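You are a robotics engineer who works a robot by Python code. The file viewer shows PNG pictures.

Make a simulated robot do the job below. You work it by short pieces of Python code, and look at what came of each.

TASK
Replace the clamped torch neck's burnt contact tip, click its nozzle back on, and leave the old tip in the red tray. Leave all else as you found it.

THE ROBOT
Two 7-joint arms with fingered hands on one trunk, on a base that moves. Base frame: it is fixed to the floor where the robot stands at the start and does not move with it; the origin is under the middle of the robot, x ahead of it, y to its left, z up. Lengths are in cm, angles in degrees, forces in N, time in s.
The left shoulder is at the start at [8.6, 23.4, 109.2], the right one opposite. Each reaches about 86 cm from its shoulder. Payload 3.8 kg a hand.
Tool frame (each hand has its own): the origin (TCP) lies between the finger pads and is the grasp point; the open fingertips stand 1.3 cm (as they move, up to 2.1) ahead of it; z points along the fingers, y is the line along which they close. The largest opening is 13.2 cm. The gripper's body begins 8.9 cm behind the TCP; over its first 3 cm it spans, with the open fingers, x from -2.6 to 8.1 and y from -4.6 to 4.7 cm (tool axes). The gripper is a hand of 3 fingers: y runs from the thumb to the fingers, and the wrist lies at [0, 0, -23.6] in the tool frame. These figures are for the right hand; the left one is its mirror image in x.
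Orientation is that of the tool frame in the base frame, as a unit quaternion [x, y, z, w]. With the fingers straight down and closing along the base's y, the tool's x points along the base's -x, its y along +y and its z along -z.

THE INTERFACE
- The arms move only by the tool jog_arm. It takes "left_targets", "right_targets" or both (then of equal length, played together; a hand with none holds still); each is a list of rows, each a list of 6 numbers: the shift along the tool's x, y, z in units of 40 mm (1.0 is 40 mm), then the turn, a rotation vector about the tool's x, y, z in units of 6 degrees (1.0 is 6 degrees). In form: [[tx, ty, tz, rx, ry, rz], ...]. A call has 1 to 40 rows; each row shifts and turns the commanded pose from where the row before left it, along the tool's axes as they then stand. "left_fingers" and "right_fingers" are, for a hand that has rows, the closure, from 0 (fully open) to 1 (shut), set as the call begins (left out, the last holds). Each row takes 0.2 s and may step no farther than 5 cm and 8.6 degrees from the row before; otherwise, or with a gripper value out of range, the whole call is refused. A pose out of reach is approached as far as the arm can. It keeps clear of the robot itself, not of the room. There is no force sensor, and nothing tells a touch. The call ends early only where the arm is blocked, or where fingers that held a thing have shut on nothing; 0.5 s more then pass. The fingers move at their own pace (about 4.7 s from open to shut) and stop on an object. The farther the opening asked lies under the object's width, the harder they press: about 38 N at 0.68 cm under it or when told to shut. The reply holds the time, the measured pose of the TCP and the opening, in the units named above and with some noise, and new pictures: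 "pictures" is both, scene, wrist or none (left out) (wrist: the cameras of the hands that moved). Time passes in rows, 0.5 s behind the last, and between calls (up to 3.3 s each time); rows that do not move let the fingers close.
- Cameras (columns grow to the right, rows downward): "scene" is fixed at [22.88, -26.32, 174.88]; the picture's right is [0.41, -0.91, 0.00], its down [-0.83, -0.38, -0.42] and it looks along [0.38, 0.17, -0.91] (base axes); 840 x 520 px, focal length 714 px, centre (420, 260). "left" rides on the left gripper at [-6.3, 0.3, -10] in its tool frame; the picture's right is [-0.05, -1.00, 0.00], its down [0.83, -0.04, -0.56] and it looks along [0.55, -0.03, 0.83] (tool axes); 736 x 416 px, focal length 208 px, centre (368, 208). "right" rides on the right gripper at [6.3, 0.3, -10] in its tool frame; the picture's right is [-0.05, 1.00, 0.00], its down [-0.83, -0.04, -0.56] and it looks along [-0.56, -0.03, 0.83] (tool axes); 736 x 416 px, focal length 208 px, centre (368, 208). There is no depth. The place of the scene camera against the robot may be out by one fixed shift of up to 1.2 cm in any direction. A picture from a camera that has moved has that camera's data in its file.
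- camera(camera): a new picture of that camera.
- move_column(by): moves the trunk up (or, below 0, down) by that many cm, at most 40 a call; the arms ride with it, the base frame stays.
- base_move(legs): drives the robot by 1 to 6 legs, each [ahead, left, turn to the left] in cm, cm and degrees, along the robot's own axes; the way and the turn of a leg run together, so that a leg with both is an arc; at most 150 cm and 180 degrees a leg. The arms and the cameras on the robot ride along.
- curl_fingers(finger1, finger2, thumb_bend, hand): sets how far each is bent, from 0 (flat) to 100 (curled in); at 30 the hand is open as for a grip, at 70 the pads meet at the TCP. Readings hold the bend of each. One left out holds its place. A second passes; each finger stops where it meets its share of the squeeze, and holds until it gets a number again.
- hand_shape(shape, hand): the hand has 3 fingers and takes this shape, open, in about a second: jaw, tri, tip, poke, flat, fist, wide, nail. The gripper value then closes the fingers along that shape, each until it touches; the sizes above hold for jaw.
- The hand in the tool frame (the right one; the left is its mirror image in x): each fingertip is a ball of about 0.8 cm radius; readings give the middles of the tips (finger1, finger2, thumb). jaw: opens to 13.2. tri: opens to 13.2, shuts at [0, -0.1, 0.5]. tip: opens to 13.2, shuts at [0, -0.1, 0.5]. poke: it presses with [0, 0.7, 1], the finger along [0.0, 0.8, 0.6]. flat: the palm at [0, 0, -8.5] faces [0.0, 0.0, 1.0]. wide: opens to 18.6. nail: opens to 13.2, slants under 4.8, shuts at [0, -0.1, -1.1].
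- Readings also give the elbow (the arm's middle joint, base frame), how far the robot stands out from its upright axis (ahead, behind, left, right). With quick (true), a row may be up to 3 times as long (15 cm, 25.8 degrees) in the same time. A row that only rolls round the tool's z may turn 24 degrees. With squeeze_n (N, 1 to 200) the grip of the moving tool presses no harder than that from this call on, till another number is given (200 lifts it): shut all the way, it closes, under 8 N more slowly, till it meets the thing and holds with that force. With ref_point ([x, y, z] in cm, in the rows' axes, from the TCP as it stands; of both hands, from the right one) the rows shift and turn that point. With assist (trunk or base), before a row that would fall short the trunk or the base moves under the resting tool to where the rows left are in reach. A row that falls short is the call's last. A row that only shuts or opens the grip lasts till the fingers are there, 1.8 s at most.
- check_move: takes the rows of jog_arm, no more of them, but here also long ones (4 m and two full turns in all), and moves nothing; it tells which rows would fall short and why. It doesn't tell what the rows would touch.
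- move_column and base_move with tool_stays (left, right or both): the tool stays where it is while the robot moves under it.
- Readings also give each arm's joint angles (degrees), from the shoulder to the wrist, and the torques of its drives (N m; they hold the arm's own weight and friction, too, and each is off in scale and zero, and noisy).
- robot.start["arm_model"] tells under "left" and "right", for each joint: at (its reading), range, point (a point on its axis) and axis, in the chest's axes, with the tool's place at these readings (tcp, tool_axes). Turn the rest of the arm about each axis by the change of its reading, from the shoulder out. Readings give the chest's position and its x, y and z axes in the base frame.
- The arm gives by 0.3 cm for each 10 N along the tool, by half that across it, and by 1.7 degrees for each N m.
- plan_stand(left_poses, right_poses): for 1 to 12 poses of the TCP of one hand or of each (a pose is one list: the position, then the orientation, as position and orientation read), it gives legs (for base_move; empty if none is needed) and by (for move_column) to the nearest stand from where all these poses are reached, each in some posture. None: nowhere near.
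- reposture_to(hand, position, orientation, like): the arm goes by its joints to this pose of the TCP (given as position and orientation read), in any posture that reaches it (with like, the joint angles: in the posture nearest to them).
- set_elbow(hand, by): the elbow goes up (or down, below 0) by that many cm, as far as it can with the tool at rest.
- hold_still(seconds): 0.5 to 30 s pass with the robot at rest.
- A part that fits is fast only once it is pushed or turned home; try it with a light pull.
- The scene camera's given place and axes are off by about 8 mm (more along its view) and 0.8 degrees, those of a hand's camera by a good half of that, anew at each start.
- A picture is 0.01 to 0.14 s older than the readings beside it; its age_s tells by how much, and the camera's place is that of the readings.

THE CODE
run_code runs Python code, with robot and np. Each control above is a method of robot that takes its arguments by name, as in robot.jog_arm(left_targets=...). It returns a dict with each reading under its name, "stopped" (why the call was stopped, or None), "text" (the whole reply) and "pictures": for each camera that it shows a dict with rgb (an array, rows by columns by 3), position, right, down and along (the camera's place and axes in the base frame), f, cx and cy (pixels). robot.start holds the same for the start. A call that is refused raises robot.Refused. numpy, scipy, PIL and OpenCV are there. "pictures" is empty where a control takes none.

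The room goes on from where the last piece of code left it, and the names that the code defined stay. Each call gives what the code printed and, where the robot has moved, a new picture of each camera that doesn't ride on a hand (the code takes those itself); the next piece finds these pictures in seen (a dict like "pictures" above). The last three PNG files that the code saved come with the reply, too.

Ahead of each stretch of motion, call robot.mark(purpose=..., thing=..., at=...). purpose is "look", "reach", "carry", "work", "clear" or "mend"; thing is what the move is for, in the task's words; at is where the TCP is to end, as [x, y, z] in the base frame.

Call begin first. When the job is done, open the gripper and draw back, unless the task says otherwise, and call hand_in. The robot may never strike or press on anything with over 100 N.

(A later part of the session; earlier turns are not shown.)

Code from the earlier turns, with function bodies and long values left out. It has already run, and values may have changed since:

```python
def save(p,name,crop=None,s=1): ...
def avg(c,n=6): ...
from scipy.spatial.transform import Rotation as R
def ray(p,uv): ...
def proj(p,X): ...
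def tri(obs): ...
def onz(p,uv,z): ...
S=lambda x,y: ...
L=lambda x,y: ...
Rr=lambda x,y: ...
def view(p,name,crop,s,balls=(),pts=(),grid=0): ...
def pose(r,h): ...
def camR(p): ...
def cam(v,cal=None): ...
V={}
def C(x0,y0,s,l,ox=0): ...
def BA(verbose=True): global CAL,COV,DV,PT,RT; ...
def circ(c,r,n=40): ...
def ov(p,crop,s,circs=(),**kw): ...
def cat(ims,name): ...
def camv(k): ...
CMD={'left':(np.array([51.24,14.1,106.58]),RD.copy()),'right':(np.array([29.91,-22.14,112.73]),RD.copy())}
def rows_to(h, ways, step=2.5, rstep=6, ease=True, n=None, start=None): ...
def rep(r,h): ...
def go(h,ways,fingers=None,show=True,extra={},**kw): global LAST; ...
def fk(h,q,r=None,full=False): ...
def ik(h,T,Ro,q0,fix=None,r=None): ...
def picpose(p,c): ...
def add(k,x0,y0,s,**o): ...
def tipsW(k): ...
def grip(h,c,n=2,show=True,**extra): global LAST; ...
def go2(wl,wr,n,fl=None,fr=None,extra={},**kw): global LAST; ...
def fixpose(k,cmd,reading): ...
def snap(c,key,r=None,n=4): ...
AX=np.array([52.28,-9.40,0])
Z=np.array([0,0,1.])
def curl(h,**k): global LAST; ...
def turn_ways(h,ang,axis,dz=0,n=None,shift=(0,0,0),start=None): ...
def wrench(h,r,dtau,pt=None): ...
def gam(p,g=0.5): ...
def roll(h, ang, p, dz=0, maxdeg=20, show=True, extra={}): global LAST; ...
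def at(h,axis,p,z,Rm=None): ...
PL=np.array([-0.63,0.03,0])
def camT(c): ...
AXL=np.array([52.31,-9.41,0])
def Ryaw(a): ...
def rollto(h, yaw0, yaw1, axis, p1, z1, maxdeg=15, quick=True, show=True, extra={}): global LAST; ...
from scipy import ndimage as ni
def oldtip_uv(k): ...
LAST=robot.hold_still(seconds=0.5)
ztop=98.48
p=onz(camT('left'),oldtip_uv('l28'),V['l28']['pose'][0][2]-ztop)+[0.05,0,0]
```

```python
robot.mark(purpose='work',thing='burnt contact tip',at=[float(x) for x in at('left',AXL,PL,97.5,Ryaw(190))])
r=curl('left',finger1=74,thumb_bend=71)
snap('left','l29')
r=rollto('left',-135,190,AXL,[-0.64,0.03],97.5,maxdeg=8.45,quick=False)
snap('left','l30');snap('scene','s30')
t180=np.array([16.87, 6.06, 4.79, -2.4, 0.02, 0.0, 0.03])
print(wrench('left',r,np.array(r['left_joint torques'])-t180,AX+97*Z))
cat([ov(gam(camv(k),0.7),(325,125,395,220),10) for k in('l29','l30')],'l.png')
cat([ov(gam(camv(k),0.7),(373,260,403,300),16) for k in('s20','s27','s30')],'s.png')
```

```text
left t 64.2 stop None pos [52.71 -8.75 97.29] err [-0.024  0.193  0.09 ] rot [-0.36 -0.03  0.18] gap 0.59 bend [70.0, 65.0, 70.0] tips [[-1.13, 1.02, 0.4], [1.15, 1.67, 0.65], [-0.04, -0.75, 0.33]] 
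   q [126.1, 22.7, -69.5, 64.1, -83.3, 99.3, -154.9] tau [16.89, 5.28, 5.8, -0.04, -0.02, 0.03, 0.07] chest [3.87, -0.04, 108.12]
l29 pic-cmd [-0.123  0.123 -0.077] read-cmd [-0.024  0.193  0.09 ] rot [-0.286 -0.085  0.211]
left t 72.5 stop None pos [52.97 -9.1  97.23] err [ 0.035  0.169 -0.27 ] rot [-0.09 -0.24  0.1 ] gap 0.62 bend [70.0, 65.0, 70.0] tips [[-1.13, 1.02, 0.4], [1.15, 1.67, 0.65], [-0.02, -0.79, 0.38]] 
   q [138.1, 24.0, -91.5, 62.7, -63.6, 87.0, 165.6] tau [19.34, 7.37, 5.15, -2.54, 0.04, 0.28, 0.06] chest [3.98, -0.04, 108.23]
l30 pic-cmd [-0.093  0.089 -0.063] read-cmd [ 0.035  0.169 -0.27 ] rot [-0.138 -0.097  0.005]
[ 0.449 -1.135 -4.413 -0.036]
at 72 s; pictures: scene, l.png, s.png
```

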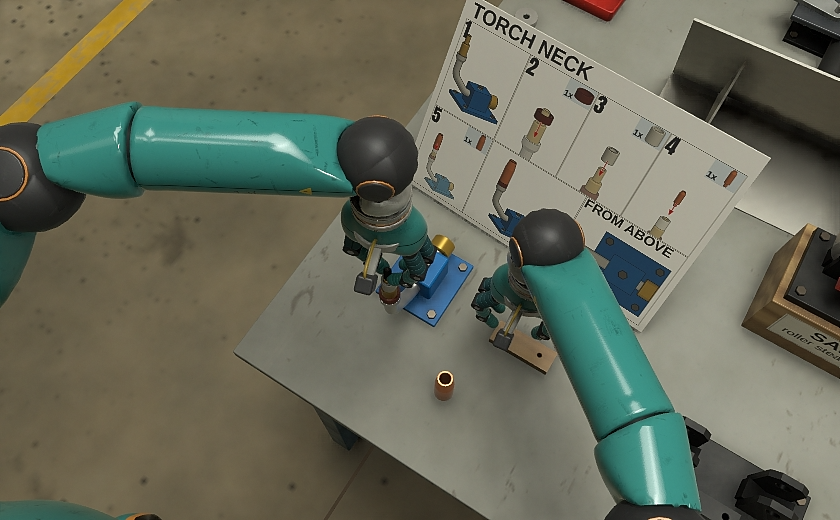

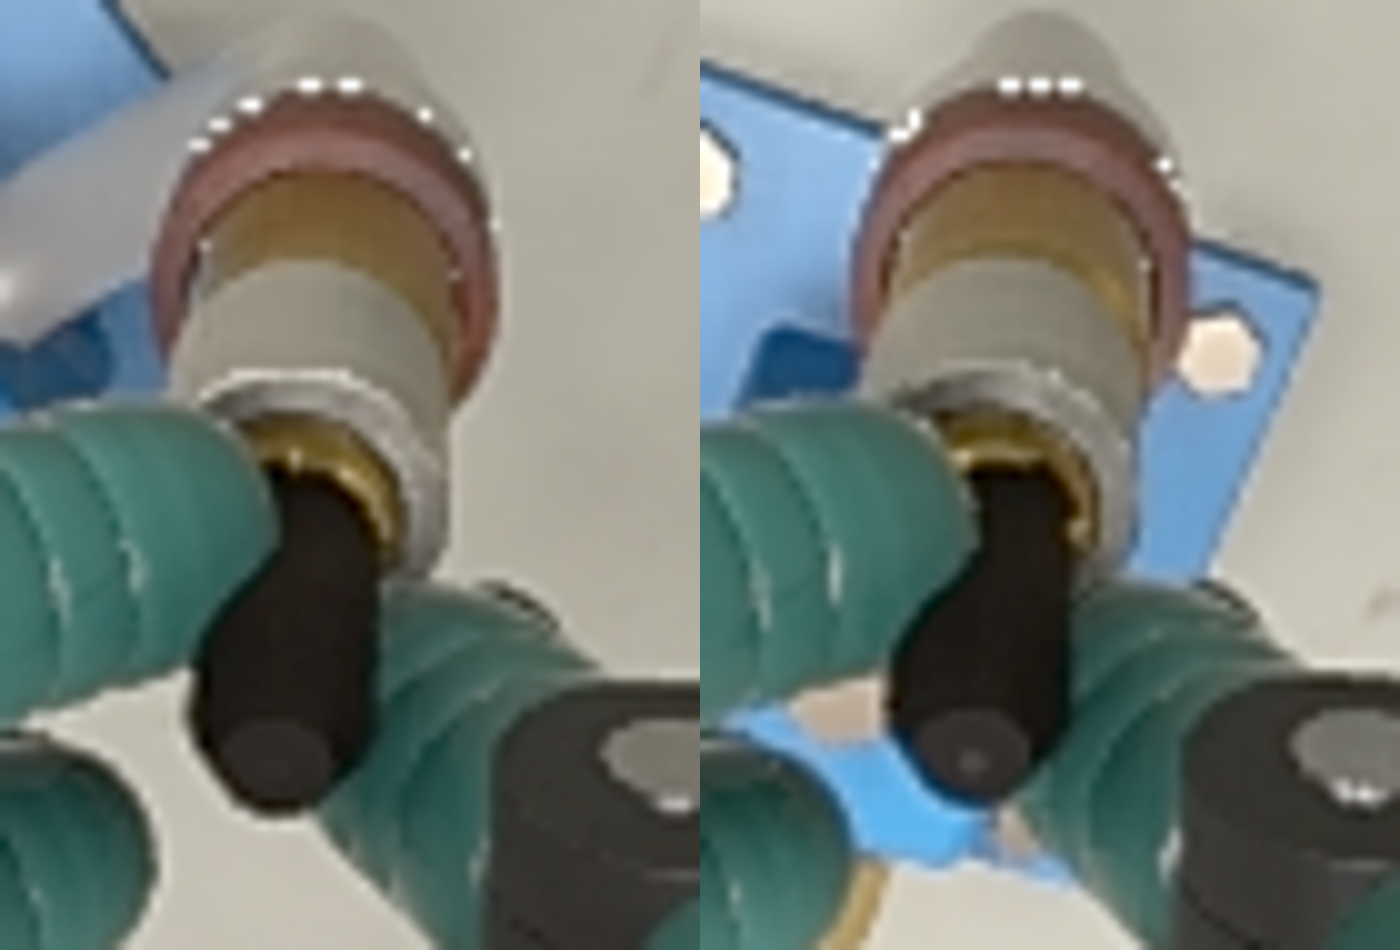

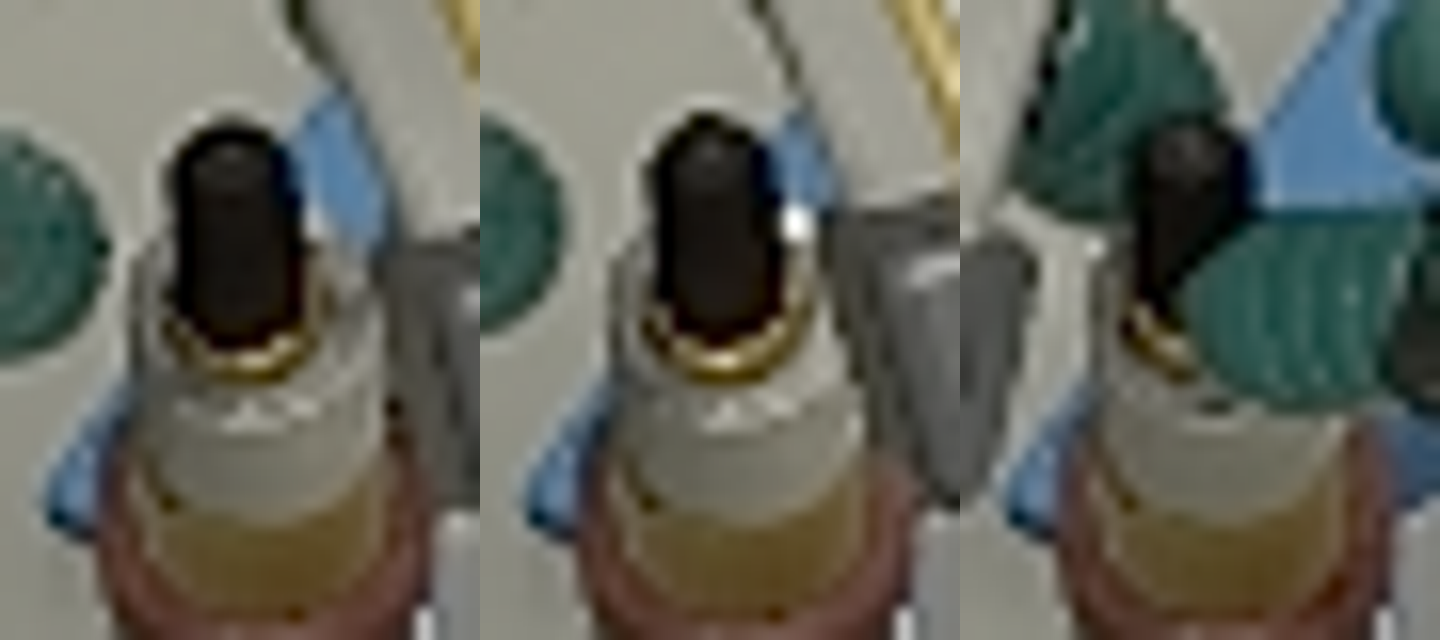

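```python
r=curl('left',finger1=65,thumb_bend=65)
snap('left','l31');snap('scene','s31')
cat([ov(gam(camv(k),0.7),(378,262,400,292),16) for k in('s10','s20','s26','s31')],'s.png')
cat([ov(gam(camv(k),0.7),(332,130,382,215),14) for k in('l26','l31')],'l.png')
```

```text
left t 73.5 stop None pos [52.9  -9.15 97.56] err [-0.035  0.119  0.06 ] rot [-0.21 -0.25  0.1 ] gap 2.12 bend [65.0, 65.0, 64.0] tips [[-1.19, 1.75, 0.55], [1.15, 1.67, 0.65], [-0.03, -1.87, 0.41]] 
   q [138.3, 24.0, -91.4, 62.6, -63.5, 87.2, 165.4] tau [16.44, 5.18, 4.84, -2.54, 0.01, -0.03, 0.01] chest [3.94, -0.02, 108.23]
l31 pic-cmd [-0.081  0.166  0.099] read-cmd [-0.035  0.119  0.06 ] rot [-0.237 -0.142 -0.143]
at 74 s; pictures: scene, s.png, l.png
```

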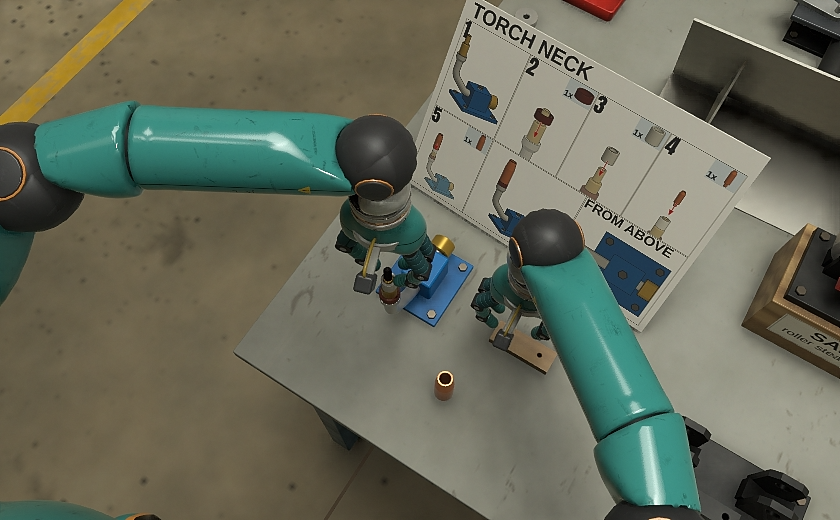

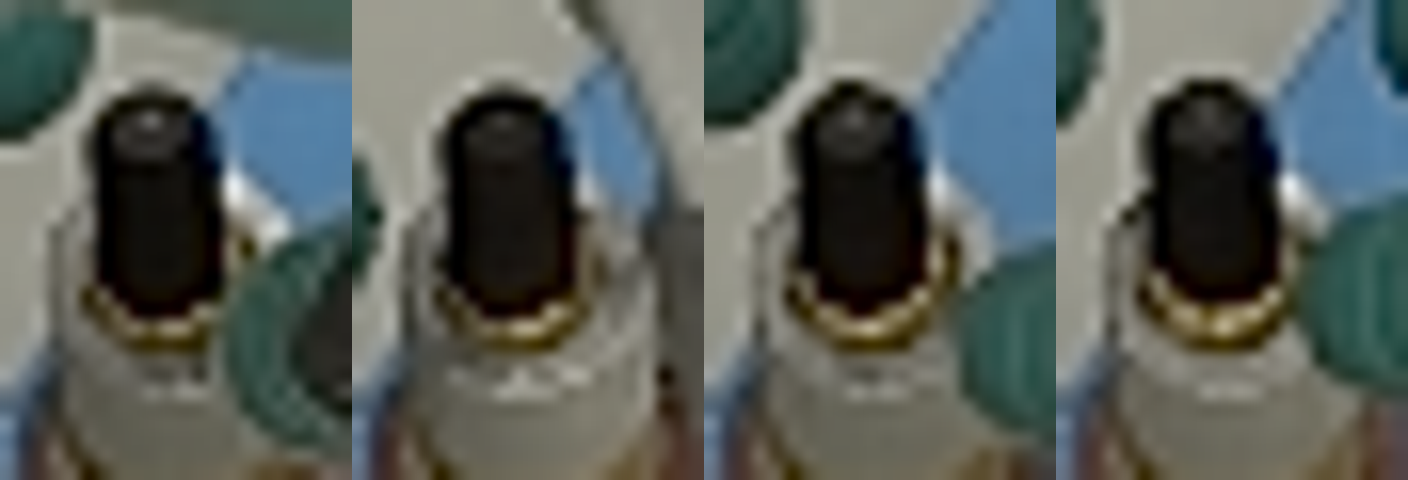

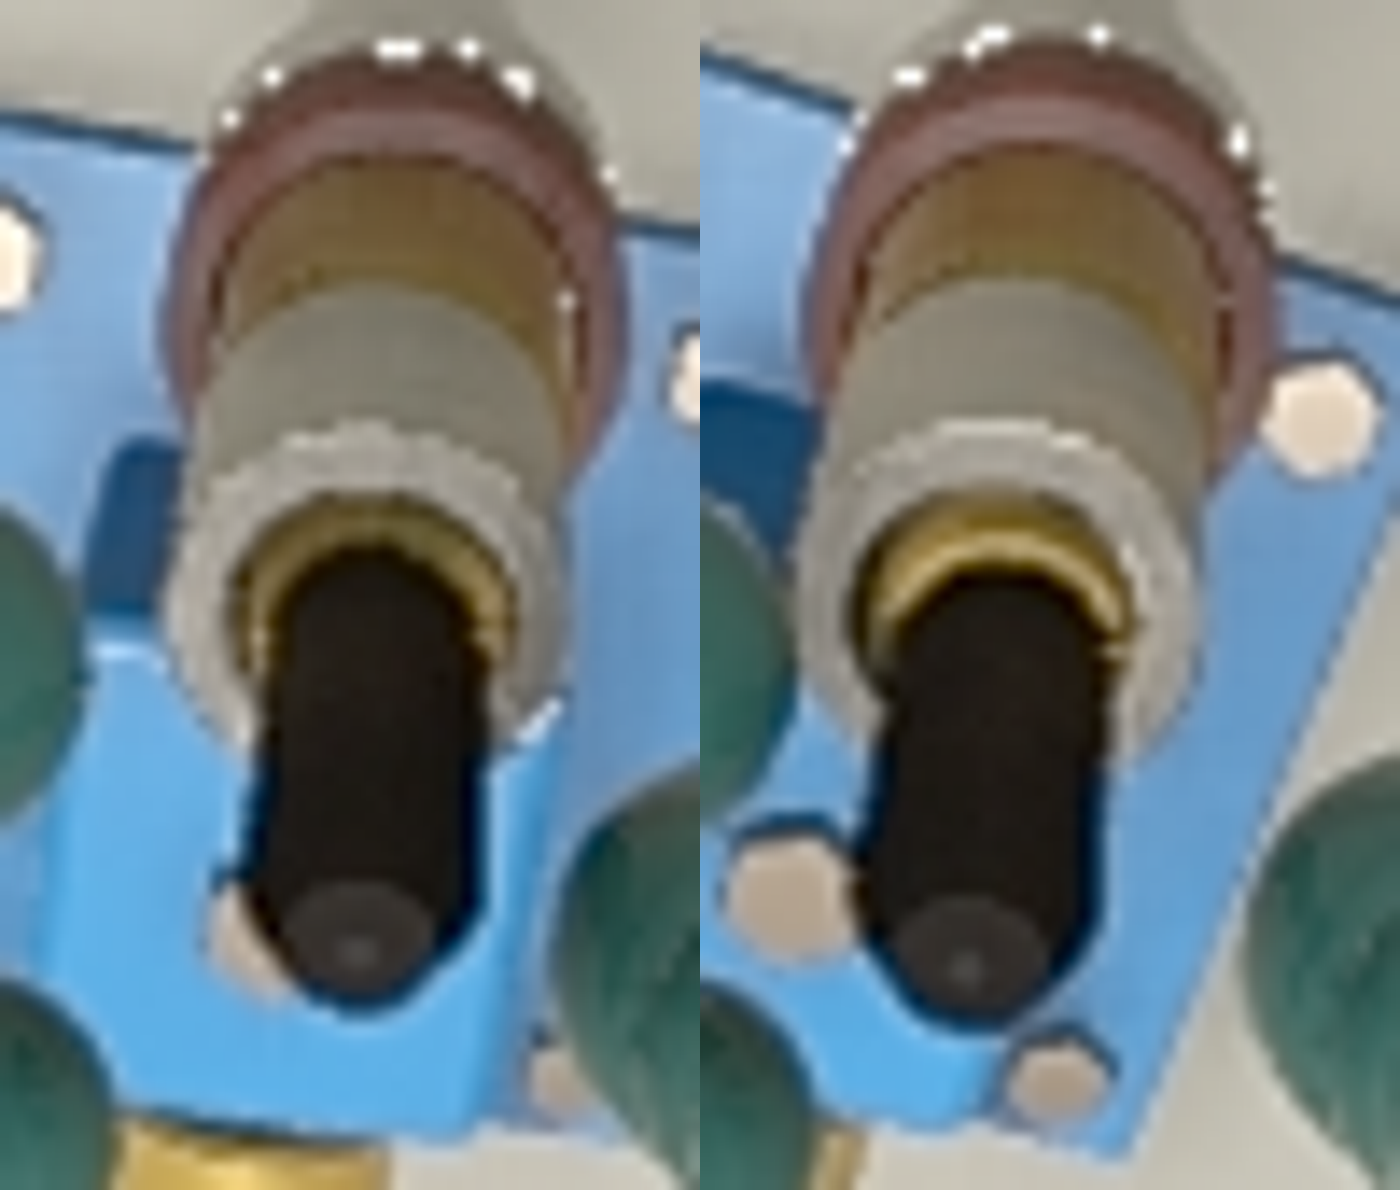

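```python
t190=np.array([16.65,5.6,4.82,-2.47,0.01,-0.01,0.03])
def unscrew(i,z,ztop):
    r=rollto('left',190,-139,AXL,PL,z,show=False)
    snap('left',f'u{i}a');p=onz(camT('left'),oldtip_uv(f'u{i}a'),V[f'u{i}a']['pose'][0][2]-ztop)+[0.05,0,0];print('tip in hand',p)
    if r['stopped'] or np.linalg.norm(p[:2]-PL[:2])>0.17: print('off line');return None
    curl('left',finger1=74,thumb_bend=71);snap('left',f'u{i}b')
    r=rollto('left',-139,190,AXL,[-0.64,0.03],z+0.33,maxdeg=8.45,quick=False)
    snap('left',f'u{i}c');snap('scene',f'su{i}')
    w=wrench('left',r,np.array(r['left_joint torques'])-t190,AX+97*Z);print('force',w)
    cat([ov(gam(camv(f'u{i}'+k),0.7),(330,125,385,220),9) for k in'abc'],'l.png')
    return w
w=unscrew(3,97.3,98.59)
```

```text
u3a pic-cmd [-0.133  0.202  0.111] read-cmd [-0.016  0.064 -0.01 ] rot [-0.054 -0.065 -0.038]
tip in hand [-0.673  0.075 -1.26 ]
left t 79.9 stop None pos [52.78 -9.14 97.19] err [ 0.014 -0.166 -0.11 ] rot [-0.07 -0.15  0.22] gap 0.57 bend [70.0, 65.0, 70.0] tips [[-1.19, 0.89, 0.34], [1.15, 1.67, 0.65], [0.04, -0.84, 0.31]] 
   q [126.3, 22.3, -69.4, 63.4, -83.3, 99.7, -159.1] tau [17.15, 6.1, 5.28, -0.5, -0.06, 0.17, 0.05] chest [3.92, -0.04, 108.24]
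u3b pic-cmd [-0.191 -0.063  0.078] read-cmd [ 0.014 -0.166 -0.11 ] rot [ 0.007 -0.099  0.144]
left t 88.3 stop None pos [52.86 -9.12 97.4 ] err [-0.075  0.149 -0.23 ] rot [-0.22 -0.13 -0.02] gap 0.57 bend [70.0, 65.0, 69.0] tips [[-1.19, 0.89, 0.34], [1.15, 1.67, 0.65], [0.0, -0.9, 0.3]] 
   q [138.3, 23.7, -92.4, 62.5, -62.8, 86.5, 165.3] tau [20.87, 8.89, 5.89, -4.0, -0.39, 0.16, -0.01] chest [3.96, 0.08, 108.31]
u3c pic-cmd [-0.102  0.063 -0.137] read-cmd [-0.075  0.149 -0.23 ] rot [-0.085 -0.138 -0.143]
force [-1.497 -1.561 -8.673  0.028]
at 88 s; pictures: scene, l.png
```

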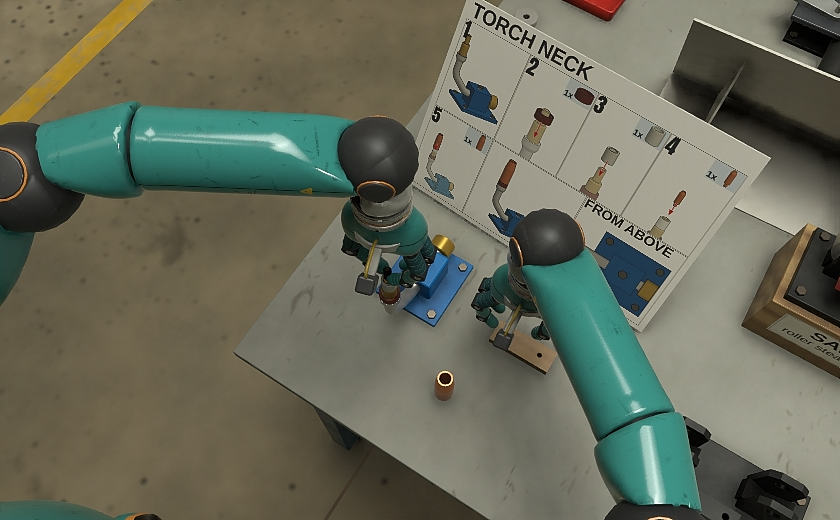

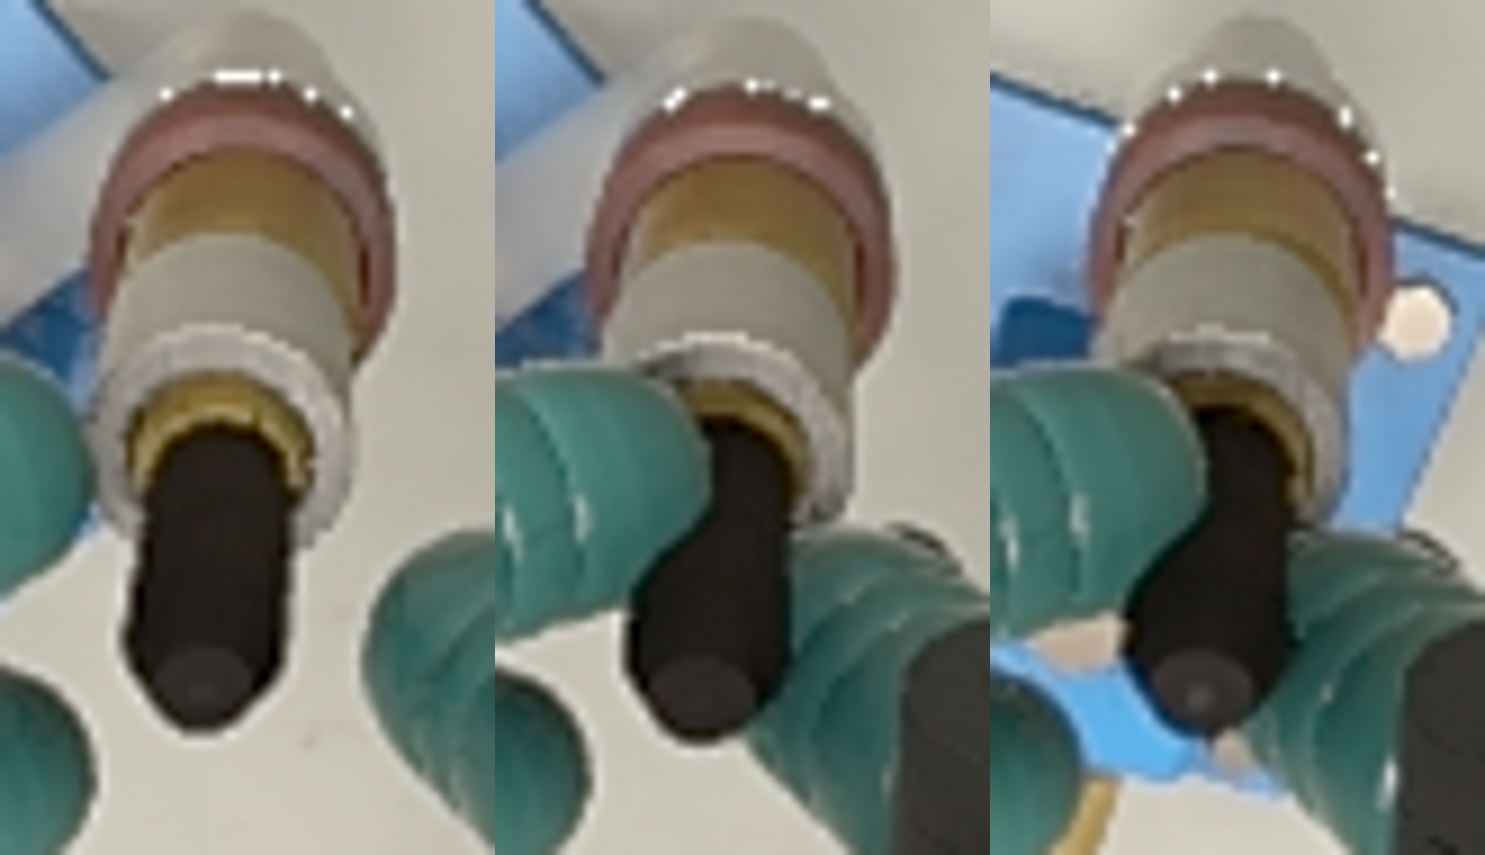

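```python
r=curl('left',finger1=65,thumb_bend=65)
snap('left','u3d');snap('scene','su3d')
cat([ov(gam(camv(k),0.7),(378,262,400,292),16) for k in('s10','s26','s31','su3d')],'s.png')
cat([ov(gam(camv(k),0.5),(332,130,382,215),14) for k in('l31','u3d')],'l.png')
for k in('s6','s10','s20','s26','s31','su3d'):
    a=V[k]['rgb'][263:271,386:389].mean((1,2));print(k,a.round(0),263+np.clip((a-25)/(a[0]-25),0,1)[:6].sum())
```

```text
left t 89.3 stop None pos [52.87 -9.13 97.73] err [-0.065  0.139  0.1  ] rot [-0.22 -0.13 -0.02] gap 2.14 bend [65.0, 65.0, 64.0] tips [[-1.22, 1.71, 0.48], [1.15, 1.67, 0.65], [0.03, -1.75, 0.39]] 
   q [138.5, 23.8, -92.3, 62.4, -62.7, 86.8, 165.2] tau [15.65, 5.16, 4.48, -2.35, 0.02, -0.04, 0.14] chest [3.92, 0.1, 108.31]
u3d pic-cmd [-0.28   0.037  0.115] read-cmd [-0.065  0.139  0.1  ] rot [-0.23  -0.103 -0.055]
s6 [131. 131. 131. 143.  78.  28.  67.  42.] 267.52871754523994
s10 [109. 121. 115. 128.  66.   6.  38.  20.] 267.48823334438185
s20 [121. 121. 122. 135.  69.   0.  19.  14.] 267.4518089725036
s26 [121. 120. 120. 142.  22.  12.  32.  20.] 266.9930333817126
s31 [121. 121. 124. 127.   3.  20.  23.  21.] 267.0
su3d [122. 122. 130.  95.   2.  24.  18.  18.] 266.7278481012658
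at 89 s; pictures: scene, s.png, l.png
```

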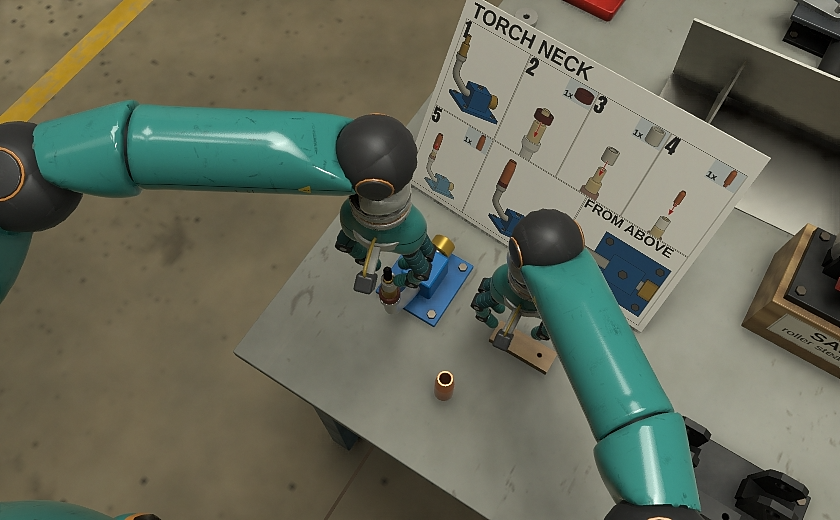

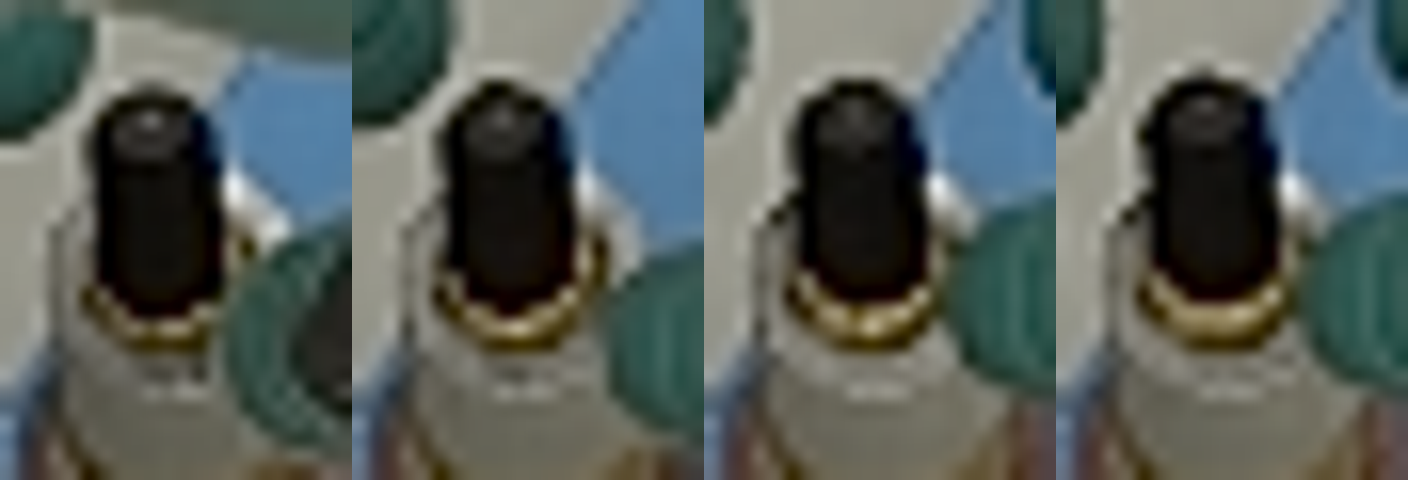

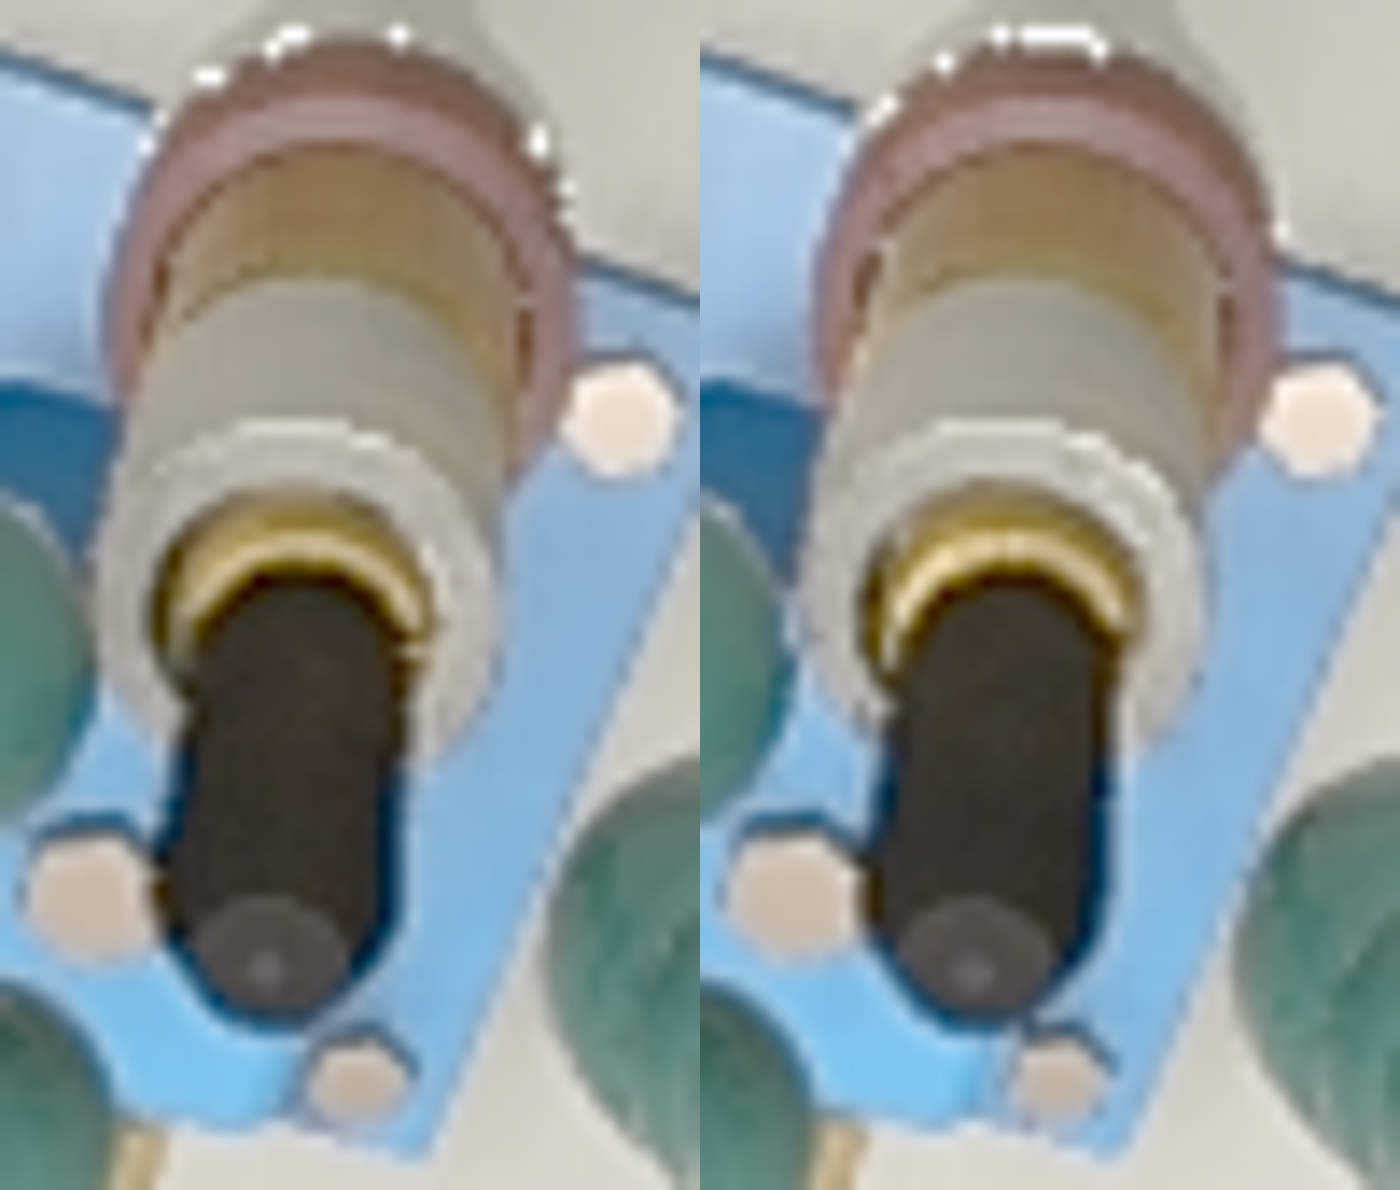

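```python
w=unscrew(4,97.38,98.64)
```

```text
u4a pic-cmd [-0.142 -0.046  0.159] read-cmd [-0.156 -0.076  0.05 ] rot [-0.262 -0.113  0.197]
tip in hand [-0.576  0.035 -1.197]
left t 95.6 stop None pos [52.63 -9.07 97.33] err [-0.136 -0.096 -0.05 ] rot [-0.07 -0.15  0.33] gap 0.54 bend [71.0, 65.0, 70.0] tips [[-1.23, 0.75, 0.26], [1.15, 1.67, 0.65], [0.0, -0.94, 0.39]] 
   q [126.2, 22.2, -69.2, 63.5, -83.5, 99.8, -158.7] tau [17.68, 6.02, 5.68, -0.16, -0.15, -0.1, 0.13] chest [3.93, 0.1, 108.31]
u4b pic-cmd [-0.126  0.072  0.199] read-cmd [-0.136 -0.096 -0.05 ] rot [-0.153 -0.142  0.316]
left t 103.8 stop None pos [52.73 -9.27 97.59] err [-0.205 -0.001 -0.12 ] rot [ 0.01 -0.11  0.44] gap 0.55 bend [71.0, 65.0, 69.0] tips [[-1.23, 0.75, 0.26], [1.15, 1.67, 0.65], [0.03, -0.95, 0.28]] 
   q [138.4, 23.6, -91.8, 62.2, -63.1, 87.2, 165.8] tau [20.75, 8.26, 6.26, -4.78, -0.65, -0.22, 0.17] chest [3.87, -0.02, 108.1]
u4c pic-cmd [-0.184 -0.055  0.018] read-cmd [-0.205 -0.001 -0.12 ] rot [-0.056 -0.086  0.394]
force [-3.033 -0.366 -8.299 -0.138]
at 104 s; pictures: scene, l.png
```

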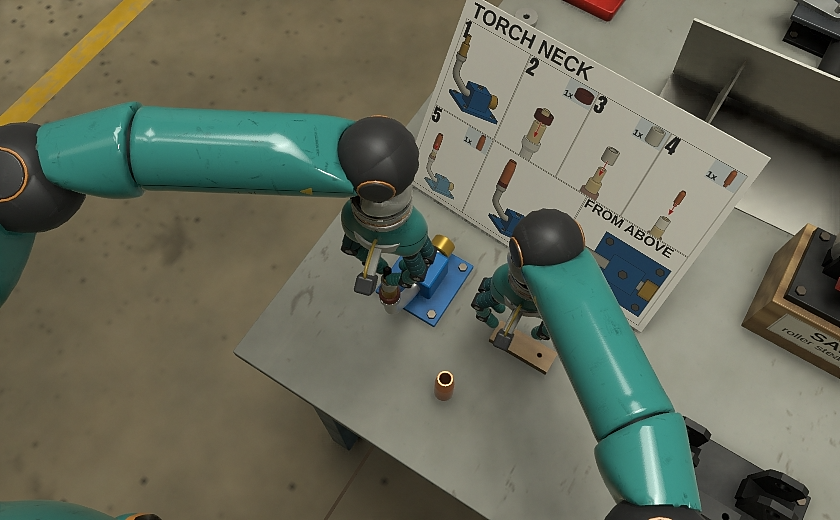

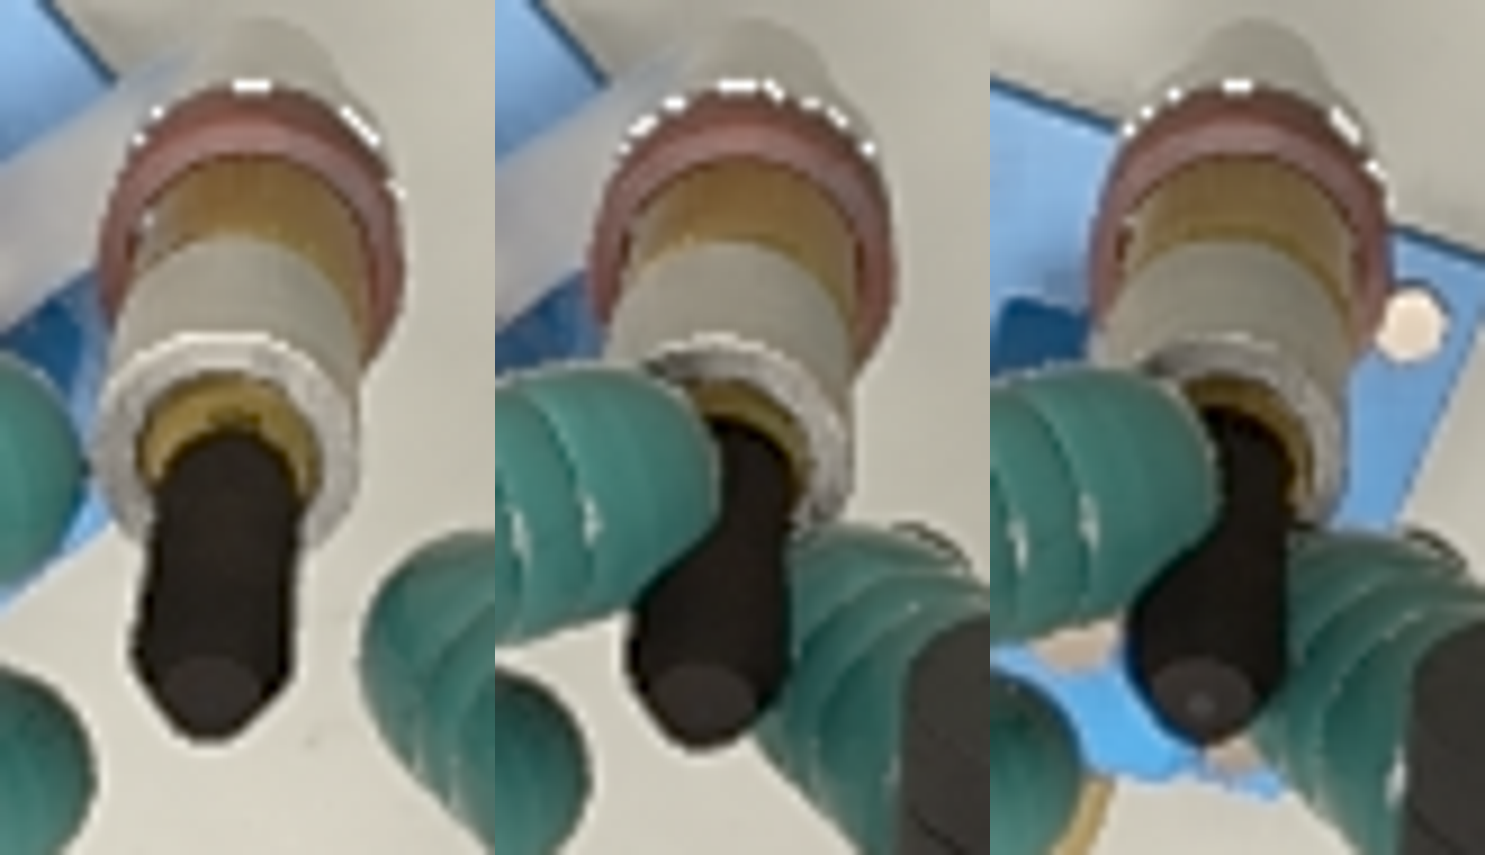

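```python
def rise(k):
    a=V[k]['rgb'][260:271,386:389].mean((1,2));print(k,a.round(0),260+np.clip((a-25)/(a[0]-25),-.2,1.2)[:9].sum())
r=curl('left',finger1=65,thumb_bend=65)
snap('left','u4d');snap('scene','su4d')
for k in('s10','s20','s26','s31','su3d','su4d'): rise(k)
cat([ov(gam(camv(k),0.7),(378,262,400,292),16) for k in('s10','s31','su3d','su4d')],'s.png')
cat([ov(gam(camv(k),0.5),(332,130,382,215),14) for k in('u3d','u4d')],'l2.png')
```

```text
left t 105.0 stop None pos [52.86 -9.43 97.85] err [-0.075 -0.161  0.14 ] rot [ 0.01 -0.11  0.33] gap 2.13 bend [65.0, 65.0, 65.0] tips [[-1.17, 1.65, 0.47], [1.15, 1.67, 0.65], [-0.06, -1.86, 0.39]] 
   q [138.5, 23.5, -91.7, 61.7, -63.0, 87.6, 165.4] tau [15.77, 5.08, 4.8, -2.47, 0.03, 0.03, 0.04] chest [3.86, 0.0, 108.1]
u4d pic-cmd [-0.037 -0.031  0.185] read-cmd [-0.075 -0.161  0.14 ] rot [0.017 0.055 0.315]
s10 [ 79.  62.  54. 109. 121. 115. 128.  66.   6.  38.  20.] 267.59433573635425
s20 [123. 121. 121. 121. 121. 122. 135.  69.   0.  19.  14.] 267.29814972957587
s26 [124. 122. 121. 121. 120. 120. 142.  22.  12.  32.  20.] 266.89117564138706
s31 [123. 122. 121. 121. 121. 124. 127.   3.  20.  23.  21.] 266.6967559943582
su3d [123. 122. 121. 122. 122. 130.  95.   2.  24.  18.  18.] 266.51719457013576
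su4d [123. 122. 121. 122. 123. 145.  23.   7.  25.  16.  15.] 265.9430104490257
at 105 s; pictures: scene, s.png, l2.png
```

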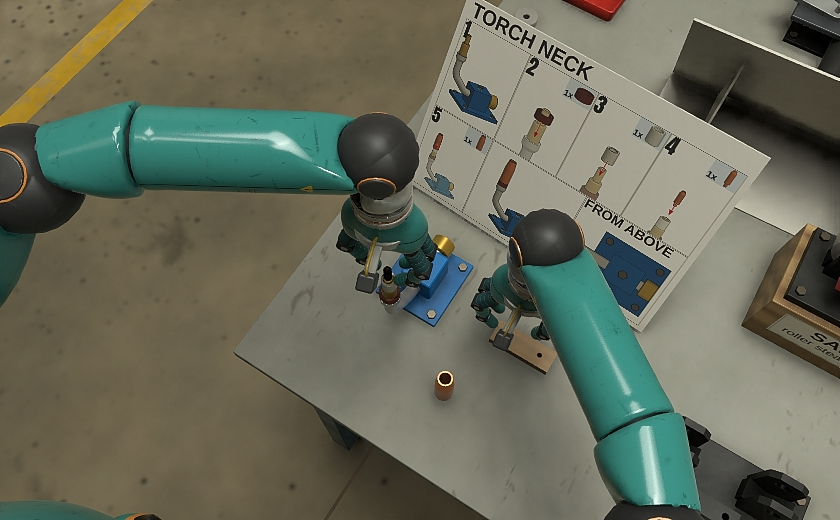

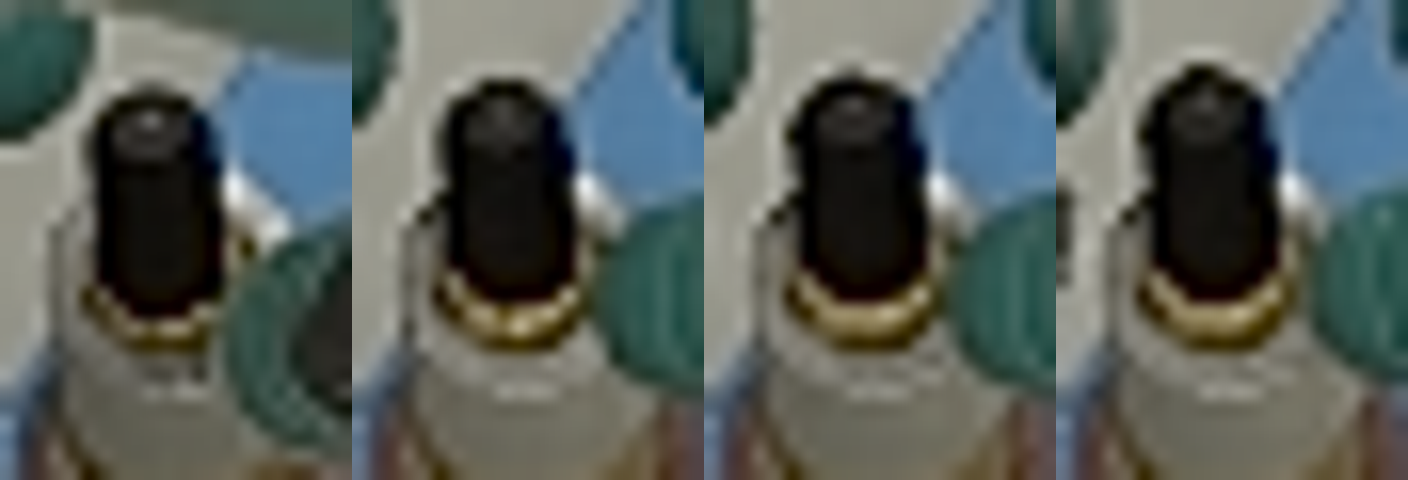

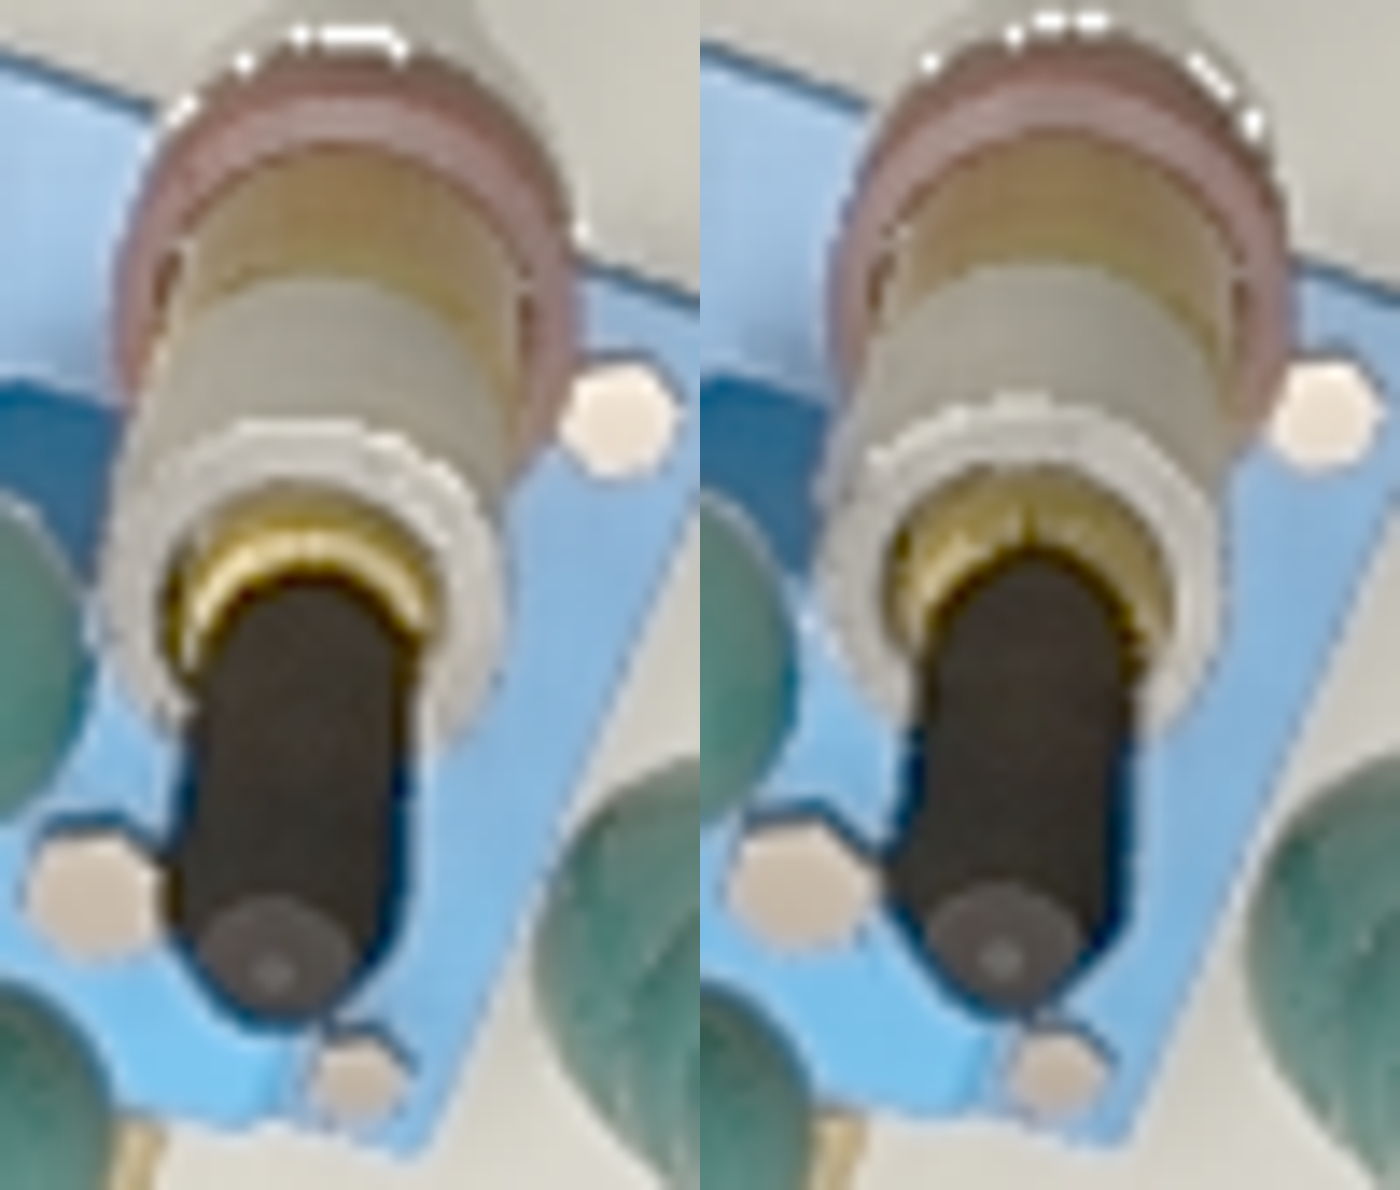

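```python
w=unscrew(5,97.42,98.75)
```

```text
u5a pic-cmd [-0.032  0.009  0.295] read-cmd [-0.026 -0.006  0.3  ] rot [-0.133 -0.19   0.108]
tip in hand [-0.704  0.01  -1.152]
left t 111.2 stop None pos [52.72 -9.01 97.73] err [-0.046 -0.036  0.31 ] rot [ 0.01 -0.36  0.47] gap 0.55 bend [70.0, 65.0, 70.0] tips [[-1.26, 0.77, 0.44], [1.15, 1.67, 0.65], [0.03, -0.92, 0.4]] 
   q [126.6, 22.1, -68.9, 63.1, -83.5, 100.2, -158.8] tau [16.17, 4.04, 4.57, -1.13, -0.1, -0.12, -0.03] chest [3.85, 0.0, 108.1]
u5b pic-cmd [-0.172  0.008  0.404] read-cmd [-0.046 -0.036  0.31 ] rot [-0.069 -0.115  0.458]
left t 119.6 stop None pos [52.95 -9.14 98.07] err [0.015 0.129 0.32 ] rot [-0.31 -0.37  0.91] gap 0.55 bend [70.0, 65.0, 70.0] tips [[-1.26, 0.77, 0.44], [1.15, 1.67, 0.65], [0.03, -0.92, 0.4]] 
   q [138.4, 23.8, -90.8, 62.2, -63.7, 87.9, 166.5] tau [16.88, 5.33, 4.06, -2.94, 0.11, 0.1, 0.09] chest [3.87, 0.0, 108.06]
u5c pic-cmd [-0.14  -0.136  0.44 ] read-cmd [0.015 0.129 0.32 ] rot [-0.266 -0.346  0.813]
force [ 0.447 -0.301  0.204 -0.071]
at 120 s; pictures: scene, l.png
```

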